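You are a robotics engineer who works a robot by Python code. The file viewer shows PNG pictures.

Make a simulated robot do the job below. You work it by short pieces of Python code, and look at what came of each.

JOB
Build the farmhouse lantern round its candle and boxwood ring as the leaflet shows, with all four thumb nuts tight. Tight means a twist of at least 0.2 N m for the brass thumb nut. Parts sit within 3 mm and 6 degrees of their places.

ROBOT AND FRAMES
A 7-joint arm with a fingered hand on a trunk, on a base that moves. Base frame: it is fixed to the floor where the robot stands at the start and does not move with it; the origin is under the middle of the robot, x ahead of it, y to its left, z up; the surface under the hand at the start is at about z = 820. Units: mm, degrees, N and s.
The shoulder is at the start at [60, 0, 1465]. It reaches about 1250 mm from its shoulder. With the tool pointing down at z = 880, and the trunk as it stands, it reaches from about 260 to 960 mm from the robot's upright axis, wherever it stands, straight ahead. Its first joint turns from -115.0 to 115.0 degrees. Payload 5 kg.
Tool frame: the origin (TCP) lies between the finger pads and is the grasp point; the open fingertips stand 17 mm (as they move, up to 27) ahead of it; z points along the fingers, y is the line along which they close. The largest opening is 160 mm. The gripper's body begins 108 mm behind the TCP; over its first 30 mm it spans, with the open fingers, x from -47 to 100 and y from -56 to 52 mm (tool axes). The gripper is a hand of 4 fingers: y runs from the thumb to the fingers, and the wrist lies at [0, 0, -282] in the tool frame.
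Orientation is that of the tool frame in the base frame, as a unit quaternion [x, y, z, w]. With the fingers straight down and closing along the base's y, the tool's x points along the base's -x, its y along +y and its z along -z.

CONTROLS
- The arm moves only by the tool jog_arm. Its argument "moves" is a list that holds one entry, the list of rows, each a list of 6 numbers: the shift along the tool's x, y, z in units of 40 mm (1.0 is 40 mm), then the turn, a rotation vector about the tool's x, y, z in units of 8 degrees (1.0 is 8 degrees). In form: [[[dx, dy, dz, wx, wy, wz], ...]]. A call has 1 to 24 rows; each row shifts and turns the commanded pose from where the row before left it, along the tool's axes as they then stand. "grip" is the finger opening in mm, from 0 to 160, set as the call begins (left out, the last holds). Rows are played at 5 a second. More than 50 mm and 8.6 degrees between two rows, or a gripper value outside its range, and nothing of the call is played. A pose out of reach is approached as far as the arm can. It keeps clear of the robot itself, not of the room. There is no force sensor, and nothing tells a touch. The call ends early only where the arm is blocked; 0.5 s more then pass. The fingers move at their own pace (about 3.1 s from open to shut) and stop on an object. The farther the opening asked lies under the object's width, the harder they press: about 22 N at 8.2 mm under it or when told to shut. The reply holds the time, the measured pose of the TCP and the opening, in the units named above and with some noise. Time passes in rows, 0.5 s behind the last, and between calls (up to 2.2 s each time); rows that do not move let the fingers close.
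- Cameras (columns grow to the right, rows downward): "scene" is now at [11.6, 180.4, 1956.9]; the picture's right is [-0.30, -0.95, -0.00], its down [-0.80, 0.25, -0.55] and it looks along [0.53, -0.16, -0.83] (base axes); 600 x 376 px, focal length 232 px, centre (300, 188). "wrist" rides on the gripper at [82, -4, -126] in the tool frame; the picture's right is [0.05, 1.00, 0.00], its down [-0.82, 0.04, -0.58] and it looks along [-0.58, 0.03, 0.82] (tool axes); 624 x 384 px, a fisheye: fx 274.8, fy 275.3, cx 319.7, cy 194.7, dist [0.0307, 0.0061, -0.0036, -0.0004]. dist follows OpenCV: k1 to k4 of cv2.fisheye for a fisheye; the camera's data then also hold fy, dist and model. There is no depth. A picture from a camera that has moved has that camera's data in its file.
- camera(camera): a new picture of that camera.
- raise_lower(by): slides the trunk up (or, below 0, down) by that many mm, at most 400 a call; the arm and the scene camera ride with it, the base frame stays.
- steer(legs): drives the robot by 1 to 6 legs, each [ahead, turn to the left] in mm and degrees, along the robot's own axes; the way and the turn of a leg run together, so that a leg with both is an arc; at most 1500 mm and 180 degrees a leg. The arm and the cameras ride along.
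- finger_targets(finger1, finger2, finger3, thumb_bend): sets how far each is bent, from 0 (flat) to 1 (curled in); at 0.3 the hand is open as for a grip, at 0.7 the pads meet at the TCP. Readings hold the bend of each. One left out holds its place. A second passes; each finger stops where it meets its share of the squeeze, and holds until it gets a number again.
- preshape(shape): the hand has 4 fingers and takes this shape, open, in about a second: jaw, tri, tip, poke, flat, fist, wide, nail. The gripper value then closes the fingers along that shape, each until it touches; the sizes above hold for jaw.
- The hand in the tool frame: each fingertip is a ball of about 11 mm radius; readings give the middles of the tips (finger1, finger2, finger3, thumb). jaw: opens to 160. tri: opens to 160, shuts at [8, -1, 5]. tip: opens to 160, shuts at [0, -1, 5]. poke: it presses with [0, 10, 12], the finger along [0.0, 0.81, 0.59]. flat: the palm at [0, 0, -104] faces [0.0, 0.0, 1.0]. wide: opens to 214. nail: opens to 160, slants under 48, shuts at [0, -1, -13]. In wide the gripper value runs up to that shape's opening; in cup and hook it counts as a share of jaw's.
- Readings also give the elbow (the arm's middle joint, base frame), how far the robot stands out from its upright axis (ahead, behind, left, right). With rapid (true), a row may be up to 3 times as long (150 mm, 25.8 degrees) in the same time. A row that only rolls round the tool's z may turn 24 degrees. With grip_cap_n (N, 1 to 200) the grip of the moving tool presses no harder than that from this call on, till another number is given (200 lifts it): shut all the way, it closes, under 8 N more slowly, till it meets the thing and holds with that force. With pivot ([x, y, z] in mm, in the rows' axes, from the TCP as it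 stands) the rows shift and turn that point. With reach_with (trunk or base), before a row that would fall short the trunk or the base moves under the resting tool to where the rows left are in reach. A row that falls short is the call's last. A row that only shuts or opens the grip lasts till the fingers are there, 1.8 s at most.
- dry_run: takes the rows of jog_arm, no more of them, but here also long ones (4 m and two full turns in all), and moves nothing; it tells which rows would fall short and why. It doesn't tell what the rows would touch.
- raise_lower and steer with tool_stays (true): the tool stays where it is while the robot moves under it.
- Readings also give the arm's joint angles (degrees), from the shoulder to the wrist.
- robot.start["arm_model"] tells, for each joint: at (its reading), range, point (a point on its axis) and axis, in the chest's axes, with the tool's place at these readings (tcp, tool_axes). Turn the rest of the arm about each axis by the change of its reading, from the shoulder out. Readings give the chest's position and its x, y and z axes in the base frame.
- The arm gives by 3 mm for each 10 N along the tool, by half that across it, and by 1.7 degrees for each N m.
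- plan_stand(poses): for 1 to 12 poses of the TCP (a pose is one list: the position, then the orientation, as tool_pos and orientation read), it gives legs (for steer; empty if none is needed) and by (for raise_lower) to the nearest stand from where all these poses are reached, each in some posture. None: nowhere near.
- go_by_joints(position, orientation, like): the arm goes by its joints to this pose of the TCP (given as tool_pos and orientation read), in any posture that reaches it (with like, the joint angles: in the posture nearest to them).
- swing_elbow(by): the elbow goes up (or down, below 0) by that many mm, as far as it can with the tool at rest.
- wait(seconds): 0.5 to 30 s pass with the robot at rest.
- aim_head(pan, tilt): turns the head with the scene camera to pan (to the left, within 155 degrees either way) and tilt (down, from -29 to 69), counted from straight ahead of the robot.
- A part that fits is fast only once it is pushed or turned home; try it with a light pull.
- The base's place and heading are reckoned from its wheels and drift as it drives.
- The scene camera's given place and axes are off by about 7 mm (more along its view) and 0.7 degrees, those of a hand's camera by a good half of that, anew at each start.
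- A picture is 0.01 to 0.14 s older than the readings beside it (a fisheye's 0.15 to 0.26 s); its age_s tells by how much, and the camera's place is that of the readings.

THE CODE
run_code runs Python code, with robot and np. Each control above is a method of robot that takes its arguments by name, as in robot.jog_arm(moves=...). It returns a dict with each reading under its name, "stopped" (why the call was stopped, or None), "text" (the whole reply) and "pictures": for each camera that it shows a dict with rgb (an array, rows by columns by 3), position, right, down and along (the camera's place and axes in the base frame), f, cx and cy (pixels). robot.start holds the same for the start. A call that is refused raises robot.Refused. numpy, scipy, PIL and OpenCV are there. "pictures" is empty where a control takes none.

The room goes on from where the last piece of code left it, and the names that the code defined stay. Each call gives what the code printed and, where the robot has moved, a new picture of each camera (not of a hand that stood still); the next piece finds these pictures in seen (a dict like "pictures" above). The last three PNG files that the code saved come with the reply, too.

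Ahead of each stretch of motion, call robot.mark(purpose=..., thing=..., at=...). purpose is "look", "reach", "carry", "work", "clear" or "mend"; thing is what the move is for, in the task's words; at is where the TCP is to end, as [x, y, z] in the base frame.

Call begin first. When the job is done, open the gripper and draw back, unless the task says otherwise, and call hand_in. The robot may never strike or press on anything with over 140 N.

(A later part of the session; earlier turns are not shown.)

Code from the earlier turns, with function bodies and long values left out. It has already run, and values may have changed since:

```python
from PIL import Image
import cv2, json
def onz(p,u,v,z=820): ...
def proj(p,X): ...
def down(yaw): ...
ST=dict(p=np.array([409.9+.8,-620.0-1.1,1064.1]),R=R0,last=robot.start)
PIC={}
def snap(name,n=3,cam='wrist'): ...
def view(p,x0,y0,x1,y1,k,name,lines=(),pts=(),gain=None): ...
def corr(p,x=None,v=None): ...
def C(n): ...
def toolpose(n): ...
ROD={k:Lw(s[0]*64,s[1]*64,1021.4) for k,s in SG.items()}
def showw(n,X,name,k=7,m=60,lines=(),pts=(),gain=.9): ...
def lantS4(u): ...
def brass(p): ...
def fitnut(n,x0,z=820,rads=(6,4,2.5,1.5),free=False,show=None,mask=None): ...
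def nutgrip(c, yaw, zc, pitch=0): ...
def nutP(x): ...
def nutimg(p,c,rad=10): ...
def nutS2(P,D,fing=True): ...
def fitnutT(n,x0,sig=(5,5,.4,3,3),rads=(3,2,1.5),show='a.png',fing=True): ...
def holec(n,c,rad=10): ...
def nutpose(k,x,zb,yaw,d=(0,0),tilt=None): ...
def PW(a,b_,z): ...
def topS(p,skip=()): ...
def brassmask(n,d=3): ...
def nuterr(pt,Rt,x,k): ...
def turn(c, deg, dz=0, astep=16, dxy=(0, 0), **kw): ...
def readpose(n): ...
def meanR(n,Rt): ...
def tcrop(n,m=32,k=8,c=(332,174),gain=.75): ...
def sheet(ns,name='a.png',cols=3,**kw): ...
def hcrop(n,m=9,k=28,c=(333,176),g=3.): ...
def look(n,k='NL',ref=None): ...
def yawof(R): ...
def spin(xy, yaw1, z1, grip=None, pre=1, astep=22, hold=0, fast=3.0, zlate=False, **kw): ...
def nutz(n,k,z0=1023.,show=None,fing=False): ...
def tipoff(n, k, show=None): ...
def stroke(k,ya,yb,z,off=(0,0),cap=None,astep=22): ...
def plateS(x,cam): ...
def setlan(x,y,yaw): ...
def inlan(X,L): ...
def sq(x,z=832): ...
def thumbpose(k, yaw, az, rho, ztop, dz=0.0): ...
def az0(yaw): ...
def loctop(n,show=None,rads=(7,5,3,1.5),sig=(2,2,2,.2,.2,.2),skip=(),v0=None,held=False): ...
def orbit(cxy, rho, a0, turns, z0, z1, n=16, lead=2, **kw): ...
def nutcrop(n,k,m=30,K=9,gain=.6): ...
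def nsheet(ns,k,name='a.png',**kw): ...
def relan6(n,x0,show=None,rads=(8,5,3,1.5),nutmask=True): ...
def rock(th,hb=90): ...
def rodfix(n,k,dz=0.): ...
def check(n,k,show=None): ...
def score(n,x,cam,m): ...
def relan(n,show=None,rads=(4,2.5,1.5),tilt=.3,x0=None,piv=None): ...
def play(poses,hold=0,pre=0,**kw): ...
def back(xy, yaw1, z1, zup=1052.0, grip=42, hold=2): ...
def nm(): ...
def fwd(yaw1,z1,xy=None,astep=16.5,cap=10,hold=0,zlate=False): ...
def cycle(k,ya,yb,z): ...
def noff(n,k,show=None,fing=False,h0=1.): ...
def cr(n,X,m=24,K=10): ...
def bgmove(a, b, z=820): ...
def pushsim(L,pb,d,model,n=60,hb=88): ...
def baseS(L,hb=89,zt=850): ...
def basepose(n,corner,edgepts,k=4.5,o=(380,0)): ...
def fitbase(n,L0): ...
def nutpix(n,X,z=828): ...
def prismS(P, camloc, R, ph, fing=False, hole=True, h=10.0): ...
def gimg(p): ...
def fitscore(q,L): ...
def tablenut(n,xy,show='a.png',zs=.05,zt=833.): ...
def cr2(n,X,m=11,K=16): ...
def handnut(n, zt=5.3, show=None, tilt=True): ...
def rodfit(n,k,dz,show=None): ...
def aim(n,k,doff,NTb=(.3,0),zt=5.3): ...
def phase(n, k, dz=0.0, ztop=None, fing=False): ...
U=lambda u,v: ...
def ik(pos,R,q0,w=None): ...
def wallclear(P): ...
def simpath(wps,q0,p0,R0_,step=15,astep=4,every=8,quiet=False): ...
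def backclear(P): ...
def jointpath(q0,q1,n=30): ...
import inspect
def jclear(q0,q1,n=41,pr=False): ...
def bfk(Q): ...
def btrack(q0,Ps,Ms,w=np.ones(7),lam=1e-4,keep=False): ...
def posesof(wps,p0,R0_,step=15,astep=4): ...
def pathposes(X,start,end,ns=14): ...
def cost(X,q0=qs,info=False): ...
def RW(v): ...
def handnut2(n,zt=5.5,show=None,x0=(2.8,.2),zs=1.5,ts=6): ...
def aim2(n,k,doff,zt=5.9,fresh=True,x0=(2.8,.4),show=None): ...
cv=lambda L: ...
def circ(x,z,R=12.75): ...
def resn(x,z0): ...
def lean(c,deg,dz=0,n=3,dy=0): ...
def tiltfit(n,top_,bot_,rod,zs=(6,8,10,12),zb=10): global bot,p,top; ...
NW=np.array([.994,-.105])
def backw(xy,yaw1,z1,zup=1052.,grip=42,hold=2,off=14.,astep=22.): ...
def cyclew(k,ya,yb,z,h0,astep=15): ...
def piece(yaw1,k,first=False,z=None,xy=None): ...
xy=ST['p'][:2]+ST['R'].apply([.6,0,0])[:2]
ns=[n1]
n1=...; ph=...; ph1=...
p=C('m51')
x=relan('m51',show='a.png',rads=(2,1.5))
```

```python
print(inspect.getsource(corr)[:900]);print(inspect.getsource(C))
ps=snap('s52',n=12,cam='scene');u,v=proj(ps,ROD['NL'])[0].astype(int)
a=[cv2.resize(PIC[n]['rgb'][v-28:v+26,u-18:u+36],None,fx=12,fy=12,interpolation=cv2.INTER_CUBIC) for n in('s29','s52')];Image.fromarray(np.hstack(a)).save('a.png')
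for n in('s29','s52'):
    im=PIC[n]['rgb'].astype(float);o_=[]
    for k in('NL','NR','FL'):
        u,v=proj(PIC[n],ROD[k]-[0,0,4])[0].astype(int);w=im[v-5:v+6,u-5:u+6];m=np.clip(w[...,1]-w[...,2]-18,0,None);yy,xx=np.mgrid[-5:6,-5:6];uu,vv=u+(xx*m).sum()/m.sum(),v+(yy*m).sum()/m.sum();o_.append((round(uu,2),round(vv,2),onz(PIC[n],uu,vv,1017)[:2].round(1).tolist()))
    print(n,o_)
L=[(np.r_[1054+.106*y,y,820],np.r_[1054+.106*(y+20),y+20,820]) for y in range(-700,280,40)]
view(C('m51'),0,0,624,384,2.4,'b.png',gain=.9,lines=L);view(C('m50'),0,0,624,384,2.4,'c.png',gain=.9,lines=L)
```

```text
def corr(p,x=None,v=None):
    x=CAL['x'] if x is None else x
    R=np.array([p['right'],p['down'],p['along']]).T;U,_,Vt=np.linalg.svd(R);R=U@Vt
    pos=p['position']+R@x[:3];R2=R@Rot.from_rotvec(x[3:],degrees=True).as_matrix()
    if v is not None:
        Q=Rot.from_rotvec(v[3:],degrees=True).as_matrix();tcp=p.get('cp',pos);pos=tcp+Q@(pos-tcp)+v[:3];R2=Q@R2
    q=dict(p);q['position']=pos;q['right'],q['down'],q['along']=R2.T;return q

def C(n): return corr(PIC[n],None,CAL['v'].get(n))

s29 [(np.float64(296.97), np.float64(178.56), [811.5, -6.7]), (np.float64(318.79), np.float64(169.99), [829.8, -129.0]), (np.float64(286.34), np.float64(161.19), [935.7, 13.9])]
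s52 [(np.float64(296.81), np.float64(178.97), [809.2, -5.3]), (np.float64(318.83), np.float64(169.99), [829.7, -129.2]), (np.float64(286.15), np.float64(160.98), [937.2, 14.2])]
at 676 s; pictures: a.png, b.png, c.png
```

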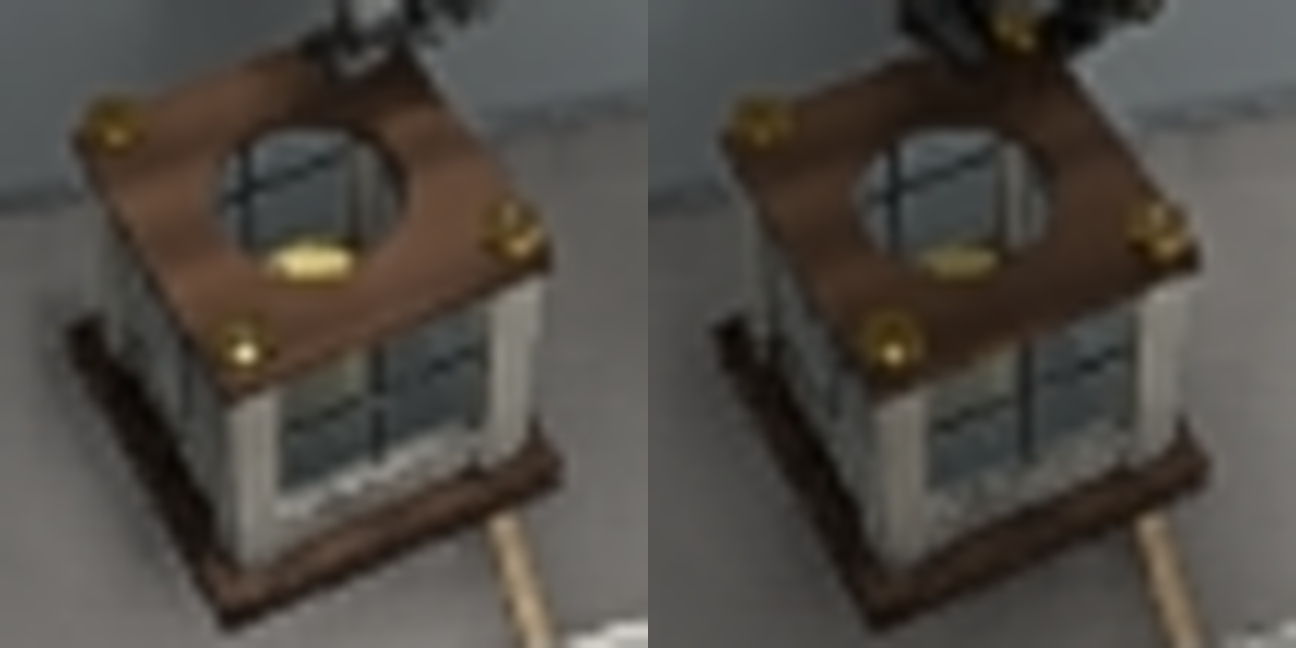

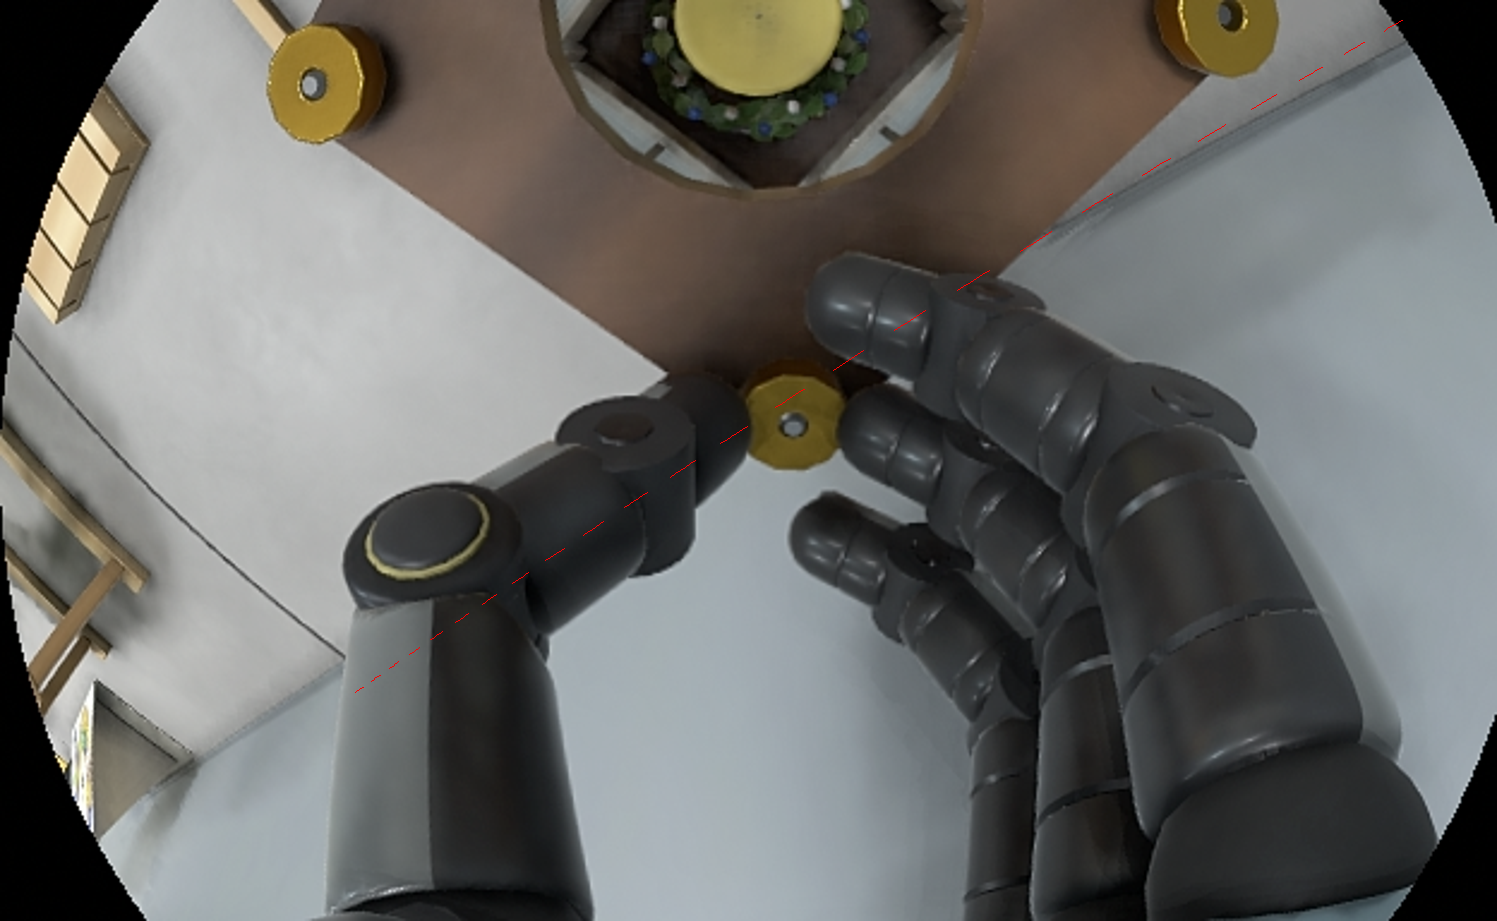

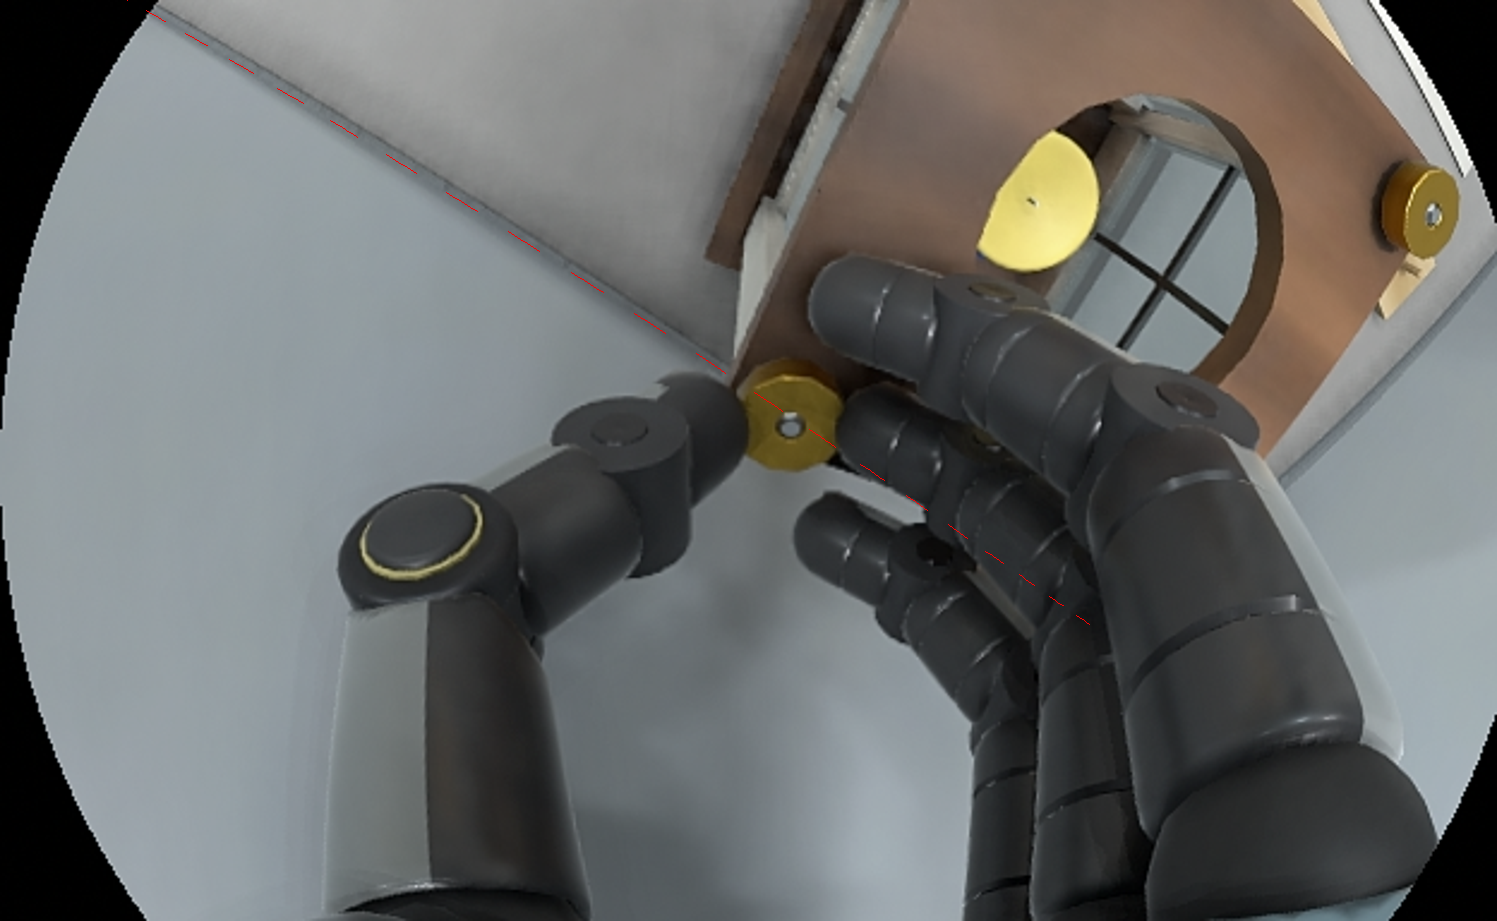

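```python
def piece(yaw1,k,first=False,z=None,xy=None):
    z=ST['p'][2] if z is None else z;xy=ST['p'][:2].copy() if xy is None else xy
    robot.mark(purpose='work',thing='brass thumb nut',at=[float(v) for v in np.r_[xy,z]])
    r=spin(xy,yaw1,z,grip=10 if first else None,pre=1 if first else 0,astep=14,hold=2,fast=5,**(dict(grip_cap_n=10) if first else {}))
    n=nm();snap(n,n=5);x=relan(n);print('  lantern',x.round(2));setlan(*x[:3]);ph=phase(n,k,x[3],fing=True);return n,ph,r
setlan(880.2,-49.7,8.9)
n1,ph1,r=piece(-84,'FR');print('follows:',(29.9-38)%30,'stalled:',29.9);ns.append(n1);sheet(ns,'a.png')
```

```text
t 676.8 pos [952.3, -103.8, 1027.2] err [-1.4 -0.1 -0.4] rot err [-0.3  0.4  0. ] w 15.6 q [6.8, 61.1, -1.4, 85.0, 1.7, 34.2, -15.0] stop None
  elbow [666.6, -58.4, 1668.6] tips [[30.5, 11.6, 4.2], [-0.5, 21.6, 6.6], [-29.3, 12.5, 5.5], [-0.3, -19.8, 3.6]]
fit [880.48, -49.61, 9.56, 0.53, -0.55, -0.64] sd [0.05, 0.1, 0.09, 0.15, 0.1, 0.11] n 281 med 0.11
  lantern [880.5 -49.6   9.6   0.5  -0.6  -0.6]
  m52 phase 27.2 amp 0.12 res 0.06
follows: 21.9 stalled: 29.9
at 677 s; pictures: scene, wrist, a.png
```

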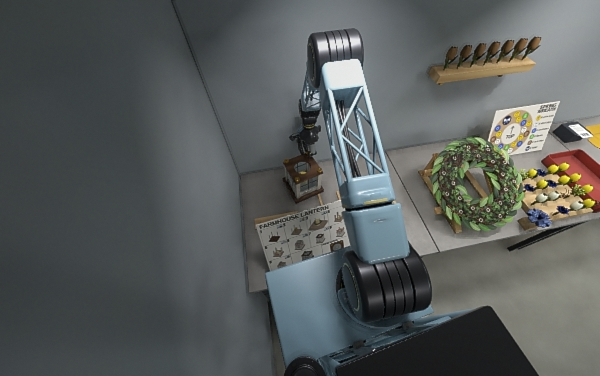

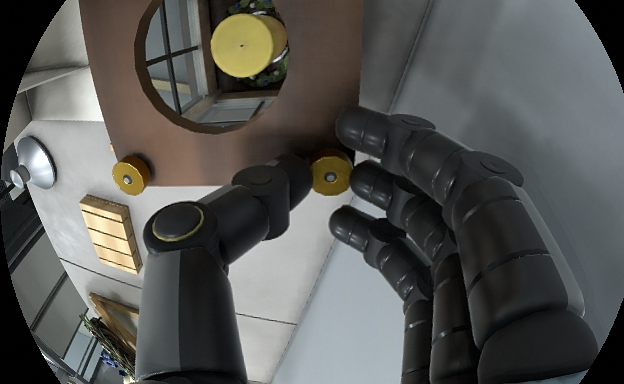

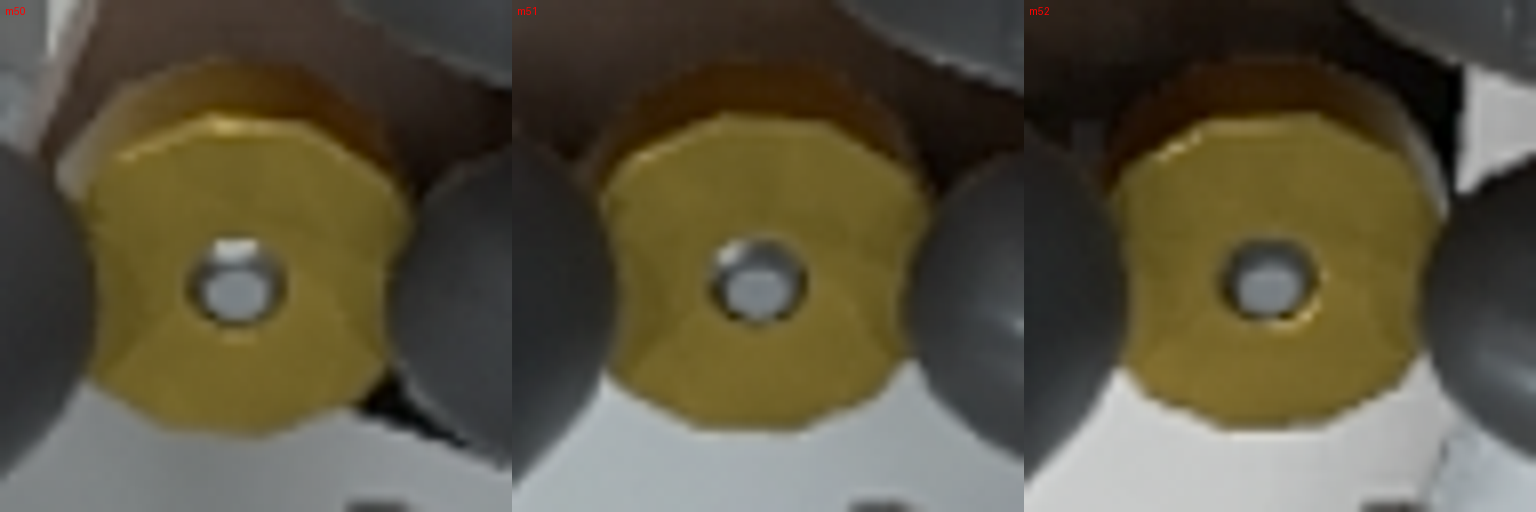

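```python
setlan(880.2,-49.7,8.9)
n1,ph1,r=piece(-99,'FR');print('follows:',(27.2-15)%30,'stalled:',27.2);ns.append(n1);sheet(ns[1:],'a.png')
```

```text
t 677.9 pos [951.4, -105.1, 1027.4] err [-2.3 -1.4 -0.2] rot err [-0.3  0.3 -0.2] w 15.7 q [4.6, 61.2, -4.8, 85.0, 6.8, 34.4, -3.4] stop None
  elbow [666.2, -41.2, 1663.3] tips [[30.5, 11.6, 4.2], [-0.5, 21.6, 6.6], [-29.3, 12.5, 5.5], [-0.3, -19.8, 3.6]]
fit [879.93, -50.13, 9.01, -0.12, -0.06, -0.73] sd [0.04, 0.05, 0.06, 0.15, 0.07, 0.11] n 283 med 0.1
  lantern [879.9 -50.1   9.   -0.1  -0.1  -0.7]
  m53 phase 25.9 amp 0.12 res 0.05
follows: 12.2 stalled: 27.2
at 678 s; pictures: scene, wrist, a.png
```

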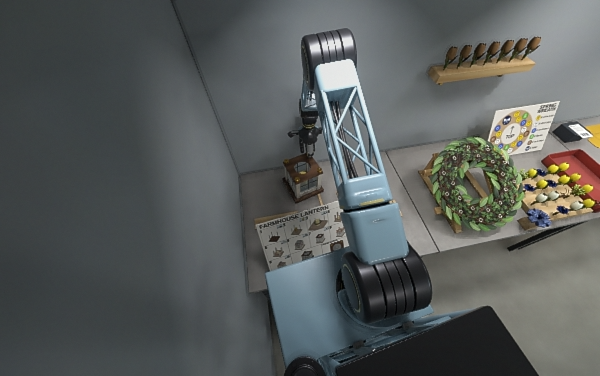

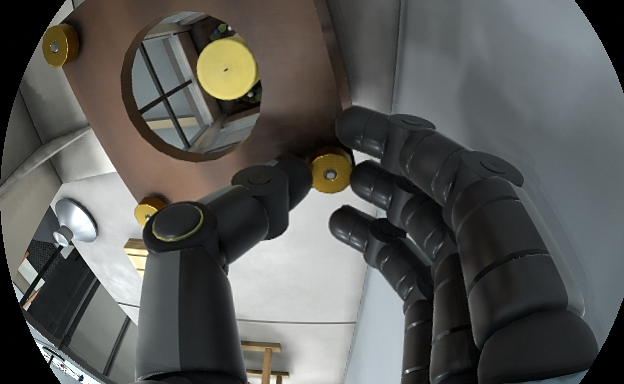

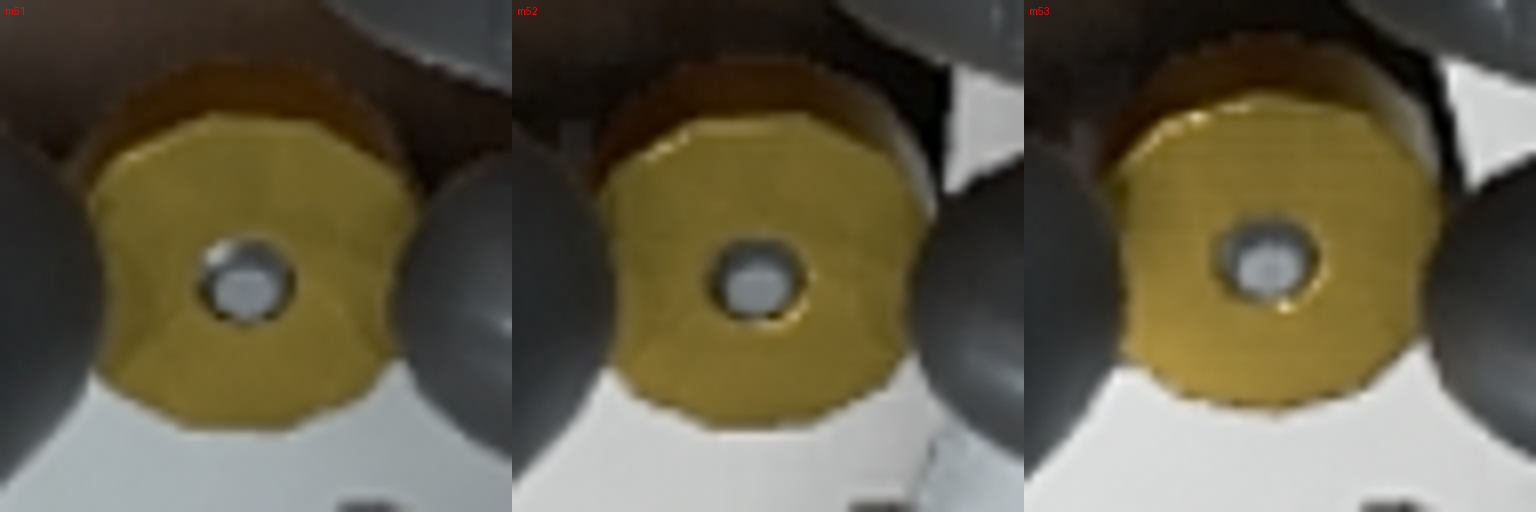

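```python
def away(xy,yaw1,z1=1056.,grip=42,astep=22.):
    y0=ST['yaw'];p0=ST['p'].copy();n=int(np.ceil(abs(yaw1-y0)/astep));s=np.cumsum(np.r_[.5,np.ones(n-1),.5]);s/=s[-1];P=[(p0+[0,0,8],ST['R'])]
    for i,f in enumerate(s):
        g=[.05,.3,.55,.75,.9][i] if i<5 and i<len(s)-1 else 1
        P.append((np.r_[p0[:2]+(np.array(xy)-p0[:2])*g,[z1-10,z1-3][i] if i<2 else z1],down(y0+(yaw1-y0)*f)))
    r=play(P,pre=1,grip=grip,rapid=True);ST['yaw']=yaw1;return r
XFR=ST['p'][:2].copy();robot.mark(purpose='work',thing='brass thumb nut',at=[float(v) for v in np.r_[XFR,1027]])
r=away(XFR-NW*36,75)
r=robot.preshape('tip');print(r['fingertips'],r['gripper_width'],r['tool_pos'])
```

```text
t 681.7 pos [917.2, -98.8, 1055.6] err [-0.7  1.1 -0.4] rot err [-0.2  0.1 -0.1] w 42.8 q [30.3, 61.7, 32.7, 92.6, -47.6, 40.6, -138.6] stop None
  elbow [617.1, -209.8, 1669.5] tips [[30.1, 31.2, 6.3], [-0.6, 31.7, 6.1], [-30.6, 31.3, 5.7], [-0.4, -33.8, 3.8]]
Traceback (most recent call last):
  File "code317", line 9, in <module>
    r=robot.preshape('tip');print(r['fingertips'],r['gripper_width'],r['tool_pos'])
TypeError: Robot.__getattr__.<locals>.call() takes 0 positional arguments but 1 was given
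at 682 s; pictures: scene, wrist
```

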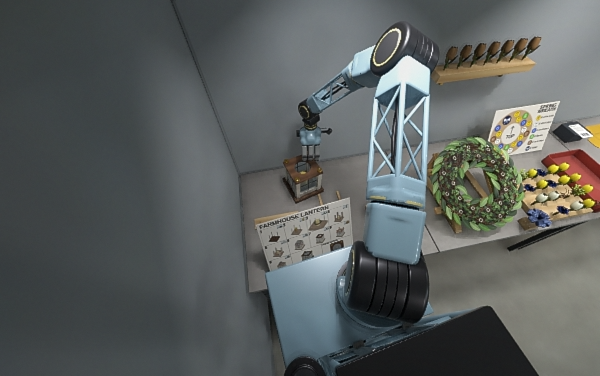

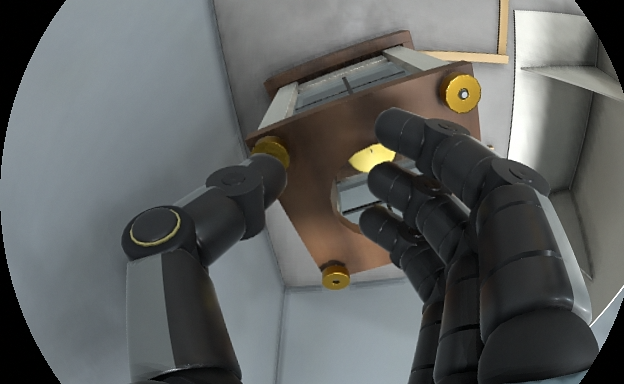

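```python
r=robot.preshape(shape='tip');print(r['fingertips'],r['gripper_width'],r['tool_pos'])
r=play([(ST['p'].copy(),ST['R'])],grip=40);print(r['gripper_width'])
```

```text
[[30.2, 122.3, -11.9], [0.6, 90.5, 7.6], [-30.4, 121.3, -12.7], [-0.3, -89.3, 6.2]] 159.8 [917.2, -98.6, 1055.6]
t 685.7 pos [917.2, -98.6, 1055.4] err [-0.7  1.3 -0.6] rot err [-0.3  0.2 -0.3] w 39.2 q [30.3, 61.8, 32.7, 92.6, -47.5, 40.6, -138.4] stop None
  elbow [617.1, -209.8, 1669.5] tips [[29.6, 124.0, -13.8], [0.7, 28.0, 6.4], [-29.8, 123.3, -12.6], [0.6, -32.8, 4.2]]
39.2
at 686 s; pictures: scene, wrist
```

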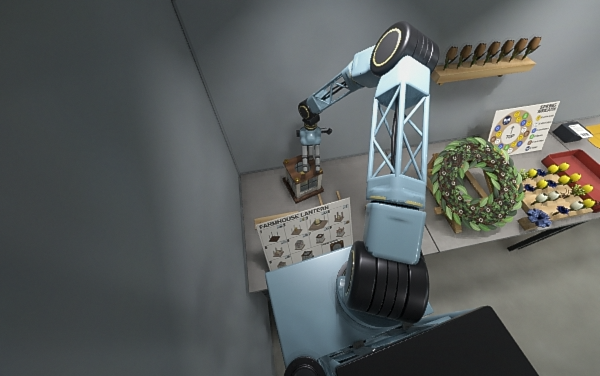

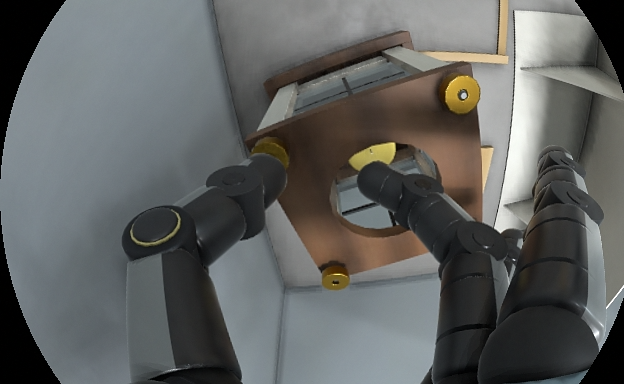

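```python
R=ST['R'];robot.mark(purpose='work',thing='brass thumb nut',at=[float(v) for v in np.r_[XFR,1027]])
r=play([(np.r_[XFR-NW*o_,z],R) for o_,z in((28,1055),(14,1052),(3,1048),(0,1041),(0,1033),(0,1028))],hold=2)
pt,Rt,X,x=check('k36','FR');phase('k36','FR',x[3]);showw('k36',ROD['FR'],'a.png',k=9,m=50,gain=.7)
```

```text
t 687.4 pos [953.3, -103.9, 1027.7] err [-0.4 -0.2 -0.3] rot err [-0.3  0.2 -0.3] w 40.1 q [28.7, 66.7, 32.6, 85.0, -47.1, 42.8, -140.9] stop None
  elbow [636.4, -209.3, 1630.1] tips [[29.6, 124.0, -13.8], [0.3, 30.6, 6.1], [-29.8, 123.3, -12.6], [0.6, -32.8, 4.2]]
fit [879.42, -50.57, 9.08, 0.1, 0.06, 0.06] sd [0.05, 0.05, 0.04, 0.07, 0.06, 0.1] n 337 med 0.09
  lantern [879.4 -50.6   9.1] change [-0.5 -0.4  0.1]
  hand z 1028.37 (cmd 1028.00) rod in tool [1.3 0.2 7. ] rod-model [ 0.2 -1.7] contrast 100
  tip-hole px [ 0.7 -0.2] hole rows (np.float64(6.5), np.float64(17.75)) tip rows (np.float64(6.625), np.float64(16.5))
  k36 phase 27.8 amp 0.08 res 0.07
at 687 s; pictures: scene, wrist, a.png
```

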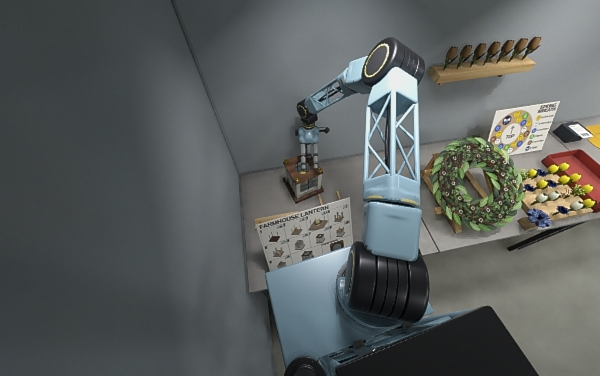

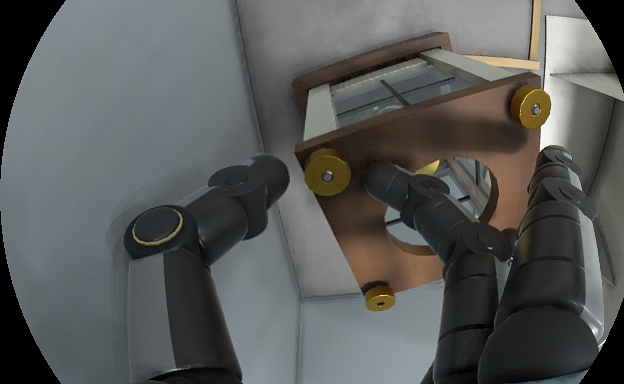

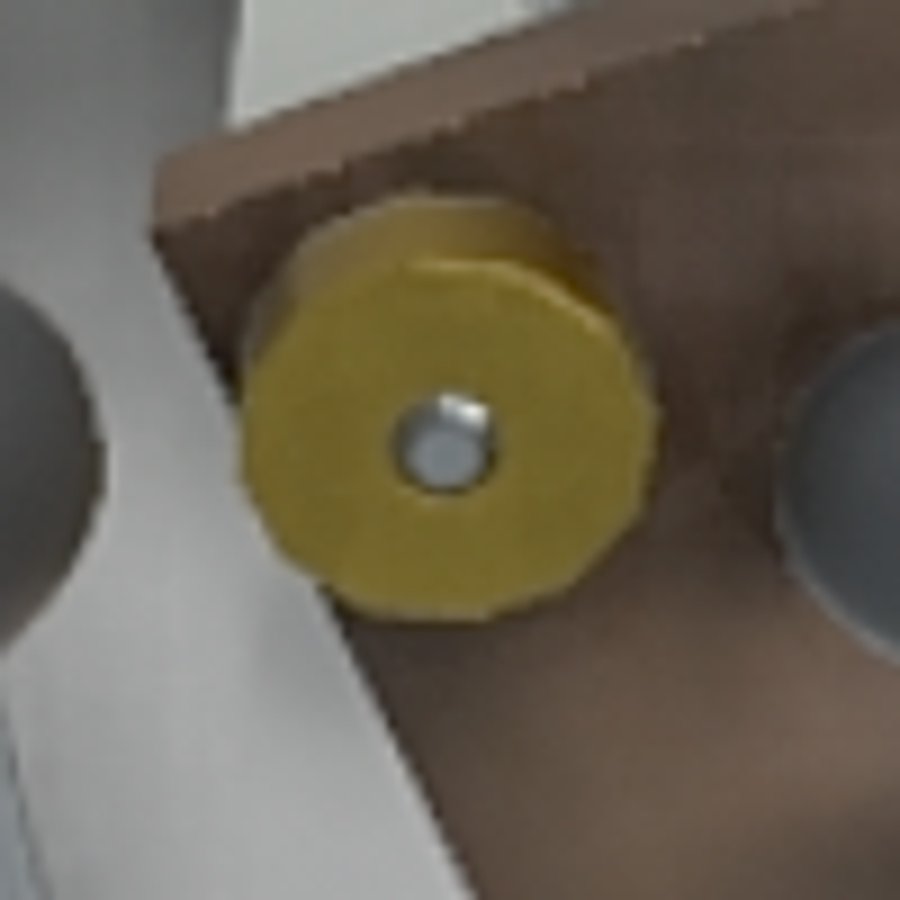

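```python
xy=ST['p'][:2]+ST['R'].apply([.4,0,0])[:2];p_=np.r_[xy,1025.8]
r=play([(p_,ST['R'])],hold=3,grip=0,grip_cap_n=200)
def twist(deg,z1,hold=2,astep=8):
    y0=ST['yaw'];p0=ST['p'].copy();n=int(np.ceil(deg/astep-1e-6));P=[(np.r_[p0[:2],p0[2]+(z1-p0[2])*min(1,1.5*f)],down(y0-deg*f)) for f in np.linspace(0,1,n+1)[1:]]
    r=play(P,hold=hold);ST['yaw']=y0-deg;return r
r=twist(16,1024.5)
n='k37';snap(n,n=8);x=relan(n);print(x.round(2));phase(n,'FR',x[3],fing=True);showw(n,ROD['FR'],'a.png',k=9,m=50,gain=.7)
```

```text
t 688.9 pos [953.1, -103.0, 1024.7] err [-0.5  1.  -1.1] rot err [-0.3  0.2 -0.5] w 18.7 q [28.6, 66.9, 32.4, 84.8, -47.2, 42.7, -140.8] stop None
  elbow [635.8, -208.2, 1626.9] tips [[30.4, 115.1, -6.7], [0.7, 18.9, 6.2], [-30.1, 117.8, -9.1], [0.1, -19.8, 2.4]]
t 689.8 pos [953.1, -103.2, 1024.7] err [-0.5  0.8  0.2] rot err [-0.2 -0.1 -0.2] w 18.8 q [26.7, 65.7, 29.2, 85.1, -43.4, 40.8, -127.1] stop None
  elbow [640.0, -191.9, 1637.9] tips [[30.6, 101.9, 2.3], [0.8, 17.8, 5.2], [-30.0, 103.8, 1.0], [0.1, -19.8, 2.4]]
fit [881.42, -49.62, 8.92, -0.55, 0.21, 0.03] sd [0.06, 0.03, 0.04, 0.06, 0.07, 0.09] n 372 med 0.08
[881.4 -49.6   8.9  -0.6   0.2   0. ]
  k37 phase 1.9 amp 0.22 res 0.12
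at 690 s; pictures: scene, wrist, a.png
```

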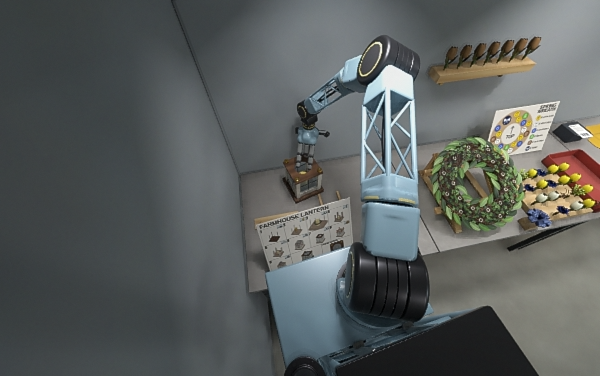

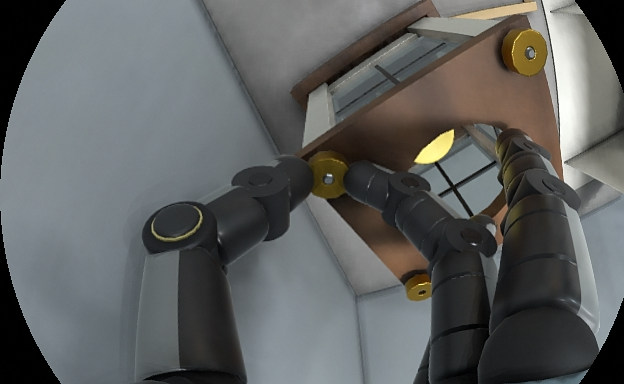

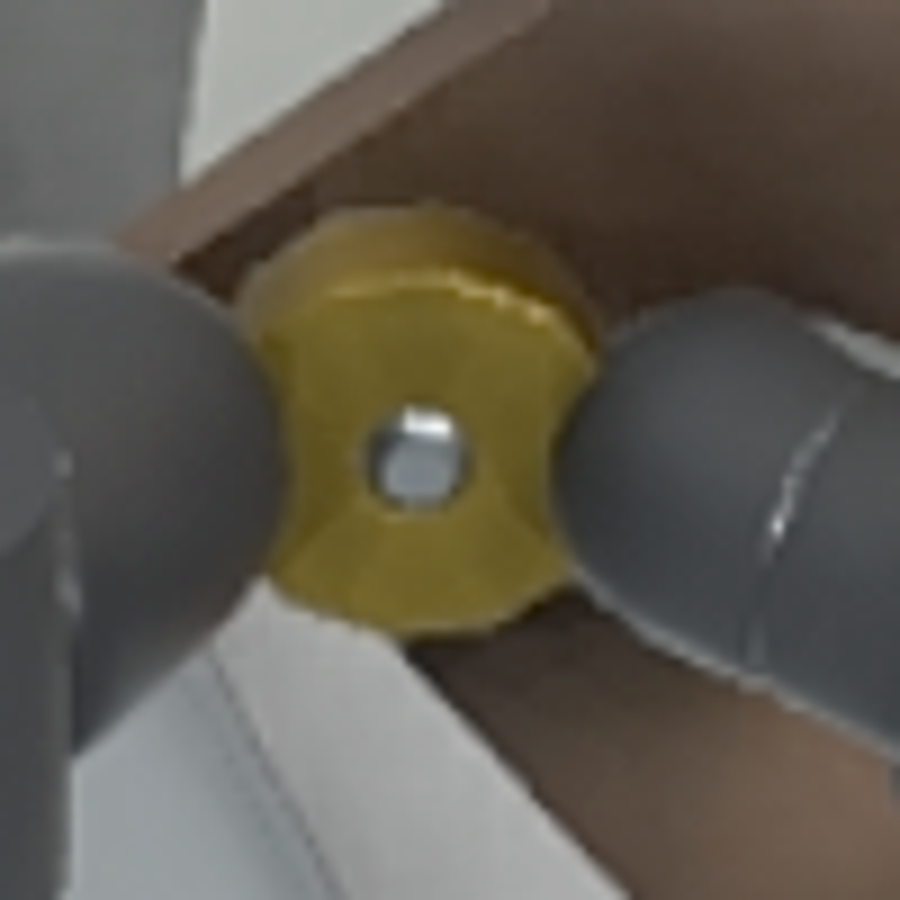

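```python
r=twist(16,1024.0)
n='k38';snap(n,n=10);x=relan(n);print(x.round(2));phase(n,'FR',x[3],fing=True);showw(n,ROD['FR'],'a.png',k=9,m=50,gain=.7)
for n_,yc in(('k36',75),('k37',59),('k38',43)):
    x_=relan(n_);pt,Rt=toolpose(n_);print(n_,'yaw from plate - cmd',round(yawof(Rt)-(x_[2]-9)-yc,2),'reading - cmd',round(yawof(Rt)-yc,2),'z',round(pt[2]-x_[3],2))
```

```text
t 690.7 pos [953.1, -103.2, 1024.6] err [-0.5  0.8  0.6] rot err [-0.4  0.1  0.1] w 19.0 q [24.7, 64.9, 26.0, 84.9, -39.2, 39.6, -113.9] stop None
  elbow [645.7, -178.7, 1643.3] tips [[29.7, 101.3, 2.3], [-0.1, 18.8, 5.5], [-30.3, 105.0, 1.3], [0.1, -19.8, 2.4]]
fit [879.82, -48.65, 8.88, -0.83, 0.19, 0.09] sd [0.05, 0.04, 0.04, 0.06, 0.06, 0.07] n 303 med 0.12
[879.8 -48.6   8.9  -0.8   0.2   0.1]
  k38 phase 9.7 amp 0.09 res 0.08
fit [879.42, -50.58, 9.08, 0.11, 0.05, 0.06] sd [0.04, 0.05, 0.04, 0.07, 0.06, 0.1] n 339 med 0.09
k36 yaw from plate - cmd -0.21 reading - cmd -0.12 z 1028.36
fit [881.42, -49.62, 8.92, -0.55, 0.21, 0.03] sd [0.06, 0.03, 0.04, 0.06, 0.07, 0.09] n 372 med 0.08
k37 yaw from plate - cmd -0.01 reading - cmd -0.09 z 1025.98
fit [879.82, -48.65, 8.88, -0.83, 0.19, 0.09] sd [0.05, 0.04, 0.04, 0.06, 0.06, 0.07] n 303 med 0.12
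k38 yaw from plate - cmd 0.24 reading - cmd 0.12 z 1025.58
at 691 s; pictures: scene, wrist, a.png
```

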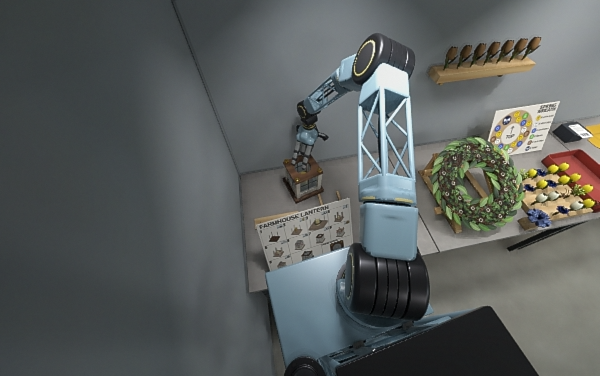

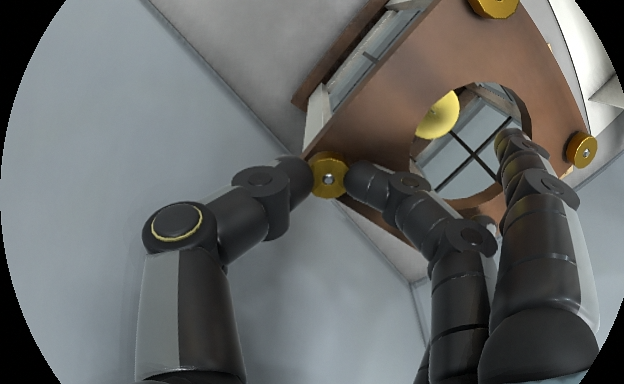

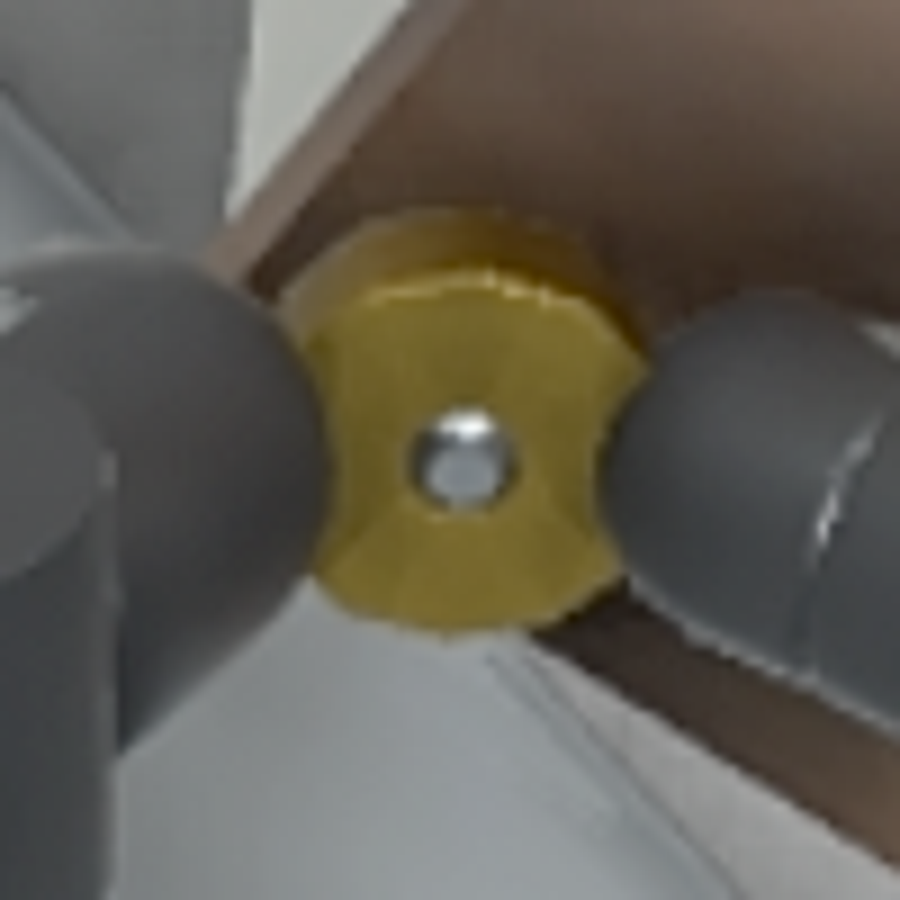

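```python
r=twist(9,1024.0,astep=5)
n='k39';snap(n,n=10);x=relan(n);pt,Rt=toolpose(n);print('yaw from plate - cmd',round(yawof(Rt)-(x[2]-9)-34,2),'z',round(pt[2]-x[3],2));sheet(['k36','k37','k38','k39'],'a.png',cols=2)
```

```text
t 691.8 pos [953.1, -103.2, 1024.8] err [-0.5  0.8  0.8] rot err [-0.1 -0.   0.1] w 19.0 q [24.0, 64.5, 24.8, 85.0, -37.3, 38.7, -106.2] stop None
  elbow [645.7, -172.1, 1643.9] tips [[29.7, 101.3, 2.3], [0.5, 19.0, 5.5], [-30.3, 105.0, 1.3], [0.1, -19.8, 2.4]]
fit [880.14, -49.5, 9.23, -0.04, 0.01, -0.04] sd [0.05, 0.03, 0.04, 0.09, 0.06, 0.08] n 336 med 0.12
yaw from plate - cmd -0.15 z 1025.93
at 692 s; pictures: scene, wrist, a.png
```

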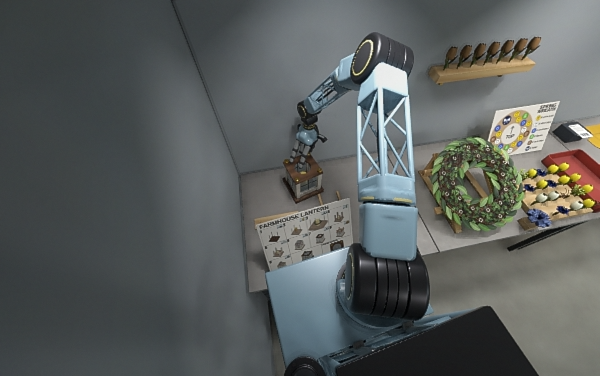

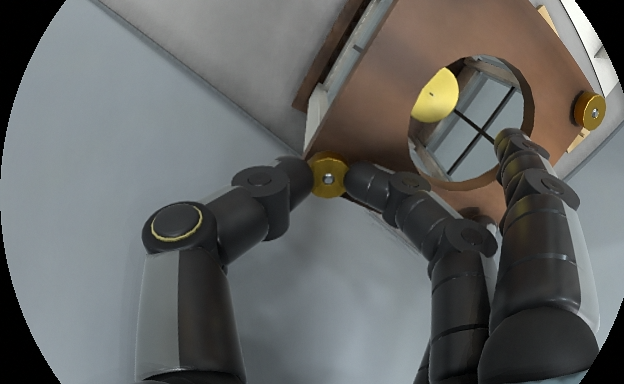

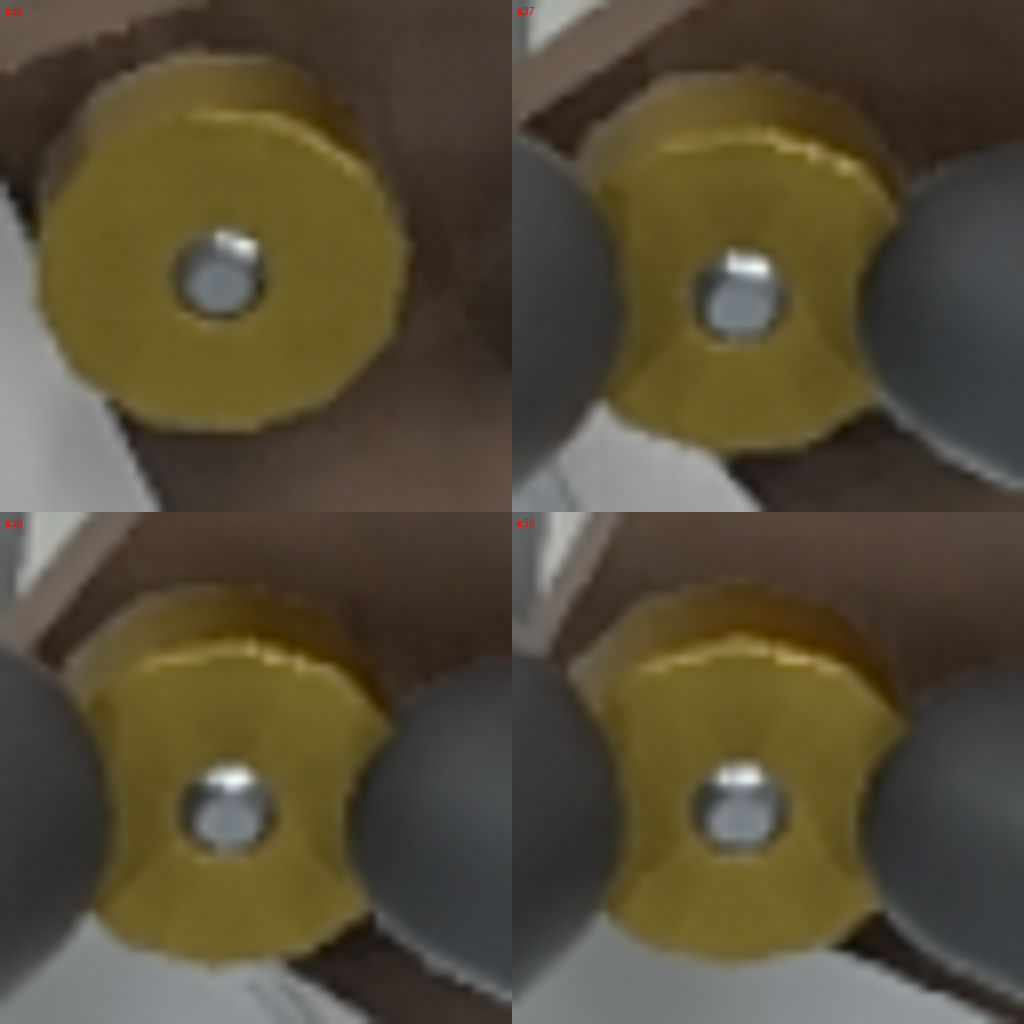

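```python
r=play([(ST['p']+[0,0,2],ST['R'])],hold=3,grip=40)
snap('k40',n=10);v=bgmove('k39','k40');x=relan('k40');phase('k40','FR',x[3]);noff('k40','FR',show='a.png')
```

```text
t 693.0 pos [953.7, -102.9, 1026.0] err [0.1 1.1 0. ] rot err [ 0.1 -0.1 -0.2] w 42.8 q [24.1, 64.5, 24.8, 85.0, -37.1, 38.9, -106.1] stop None
  elbow [643.9, -175.7, 1645.2] tips [[30.0, 110.7, -2.7], [0.0, 30.5, 6.4], [-30.3, 117.1, -8.1], [0.2, -33.8, 4.5]]
k39 k40 move [2.022, -0.151, -1.312, 0.013, 0.591, 0.046] sd [0.244, 0.228, 0.205, 0.029, 0.044, 0.011] 3051
fit [879.78, -49.89, 9.03, 0.78, 0.19, -0.02] sd [0.05, 0.03, 0.04, 0.05, 0.05, 0.07] n 383 med 0.16
  k40 phase 4.6 amp 0.09 res 0.12
  k40 tip over nut 0.81  R 13.00  phase(world) 6.8  (lantern) 27.8  side -0.02
at 693 s; pictures: scene, wrist, a.png
```

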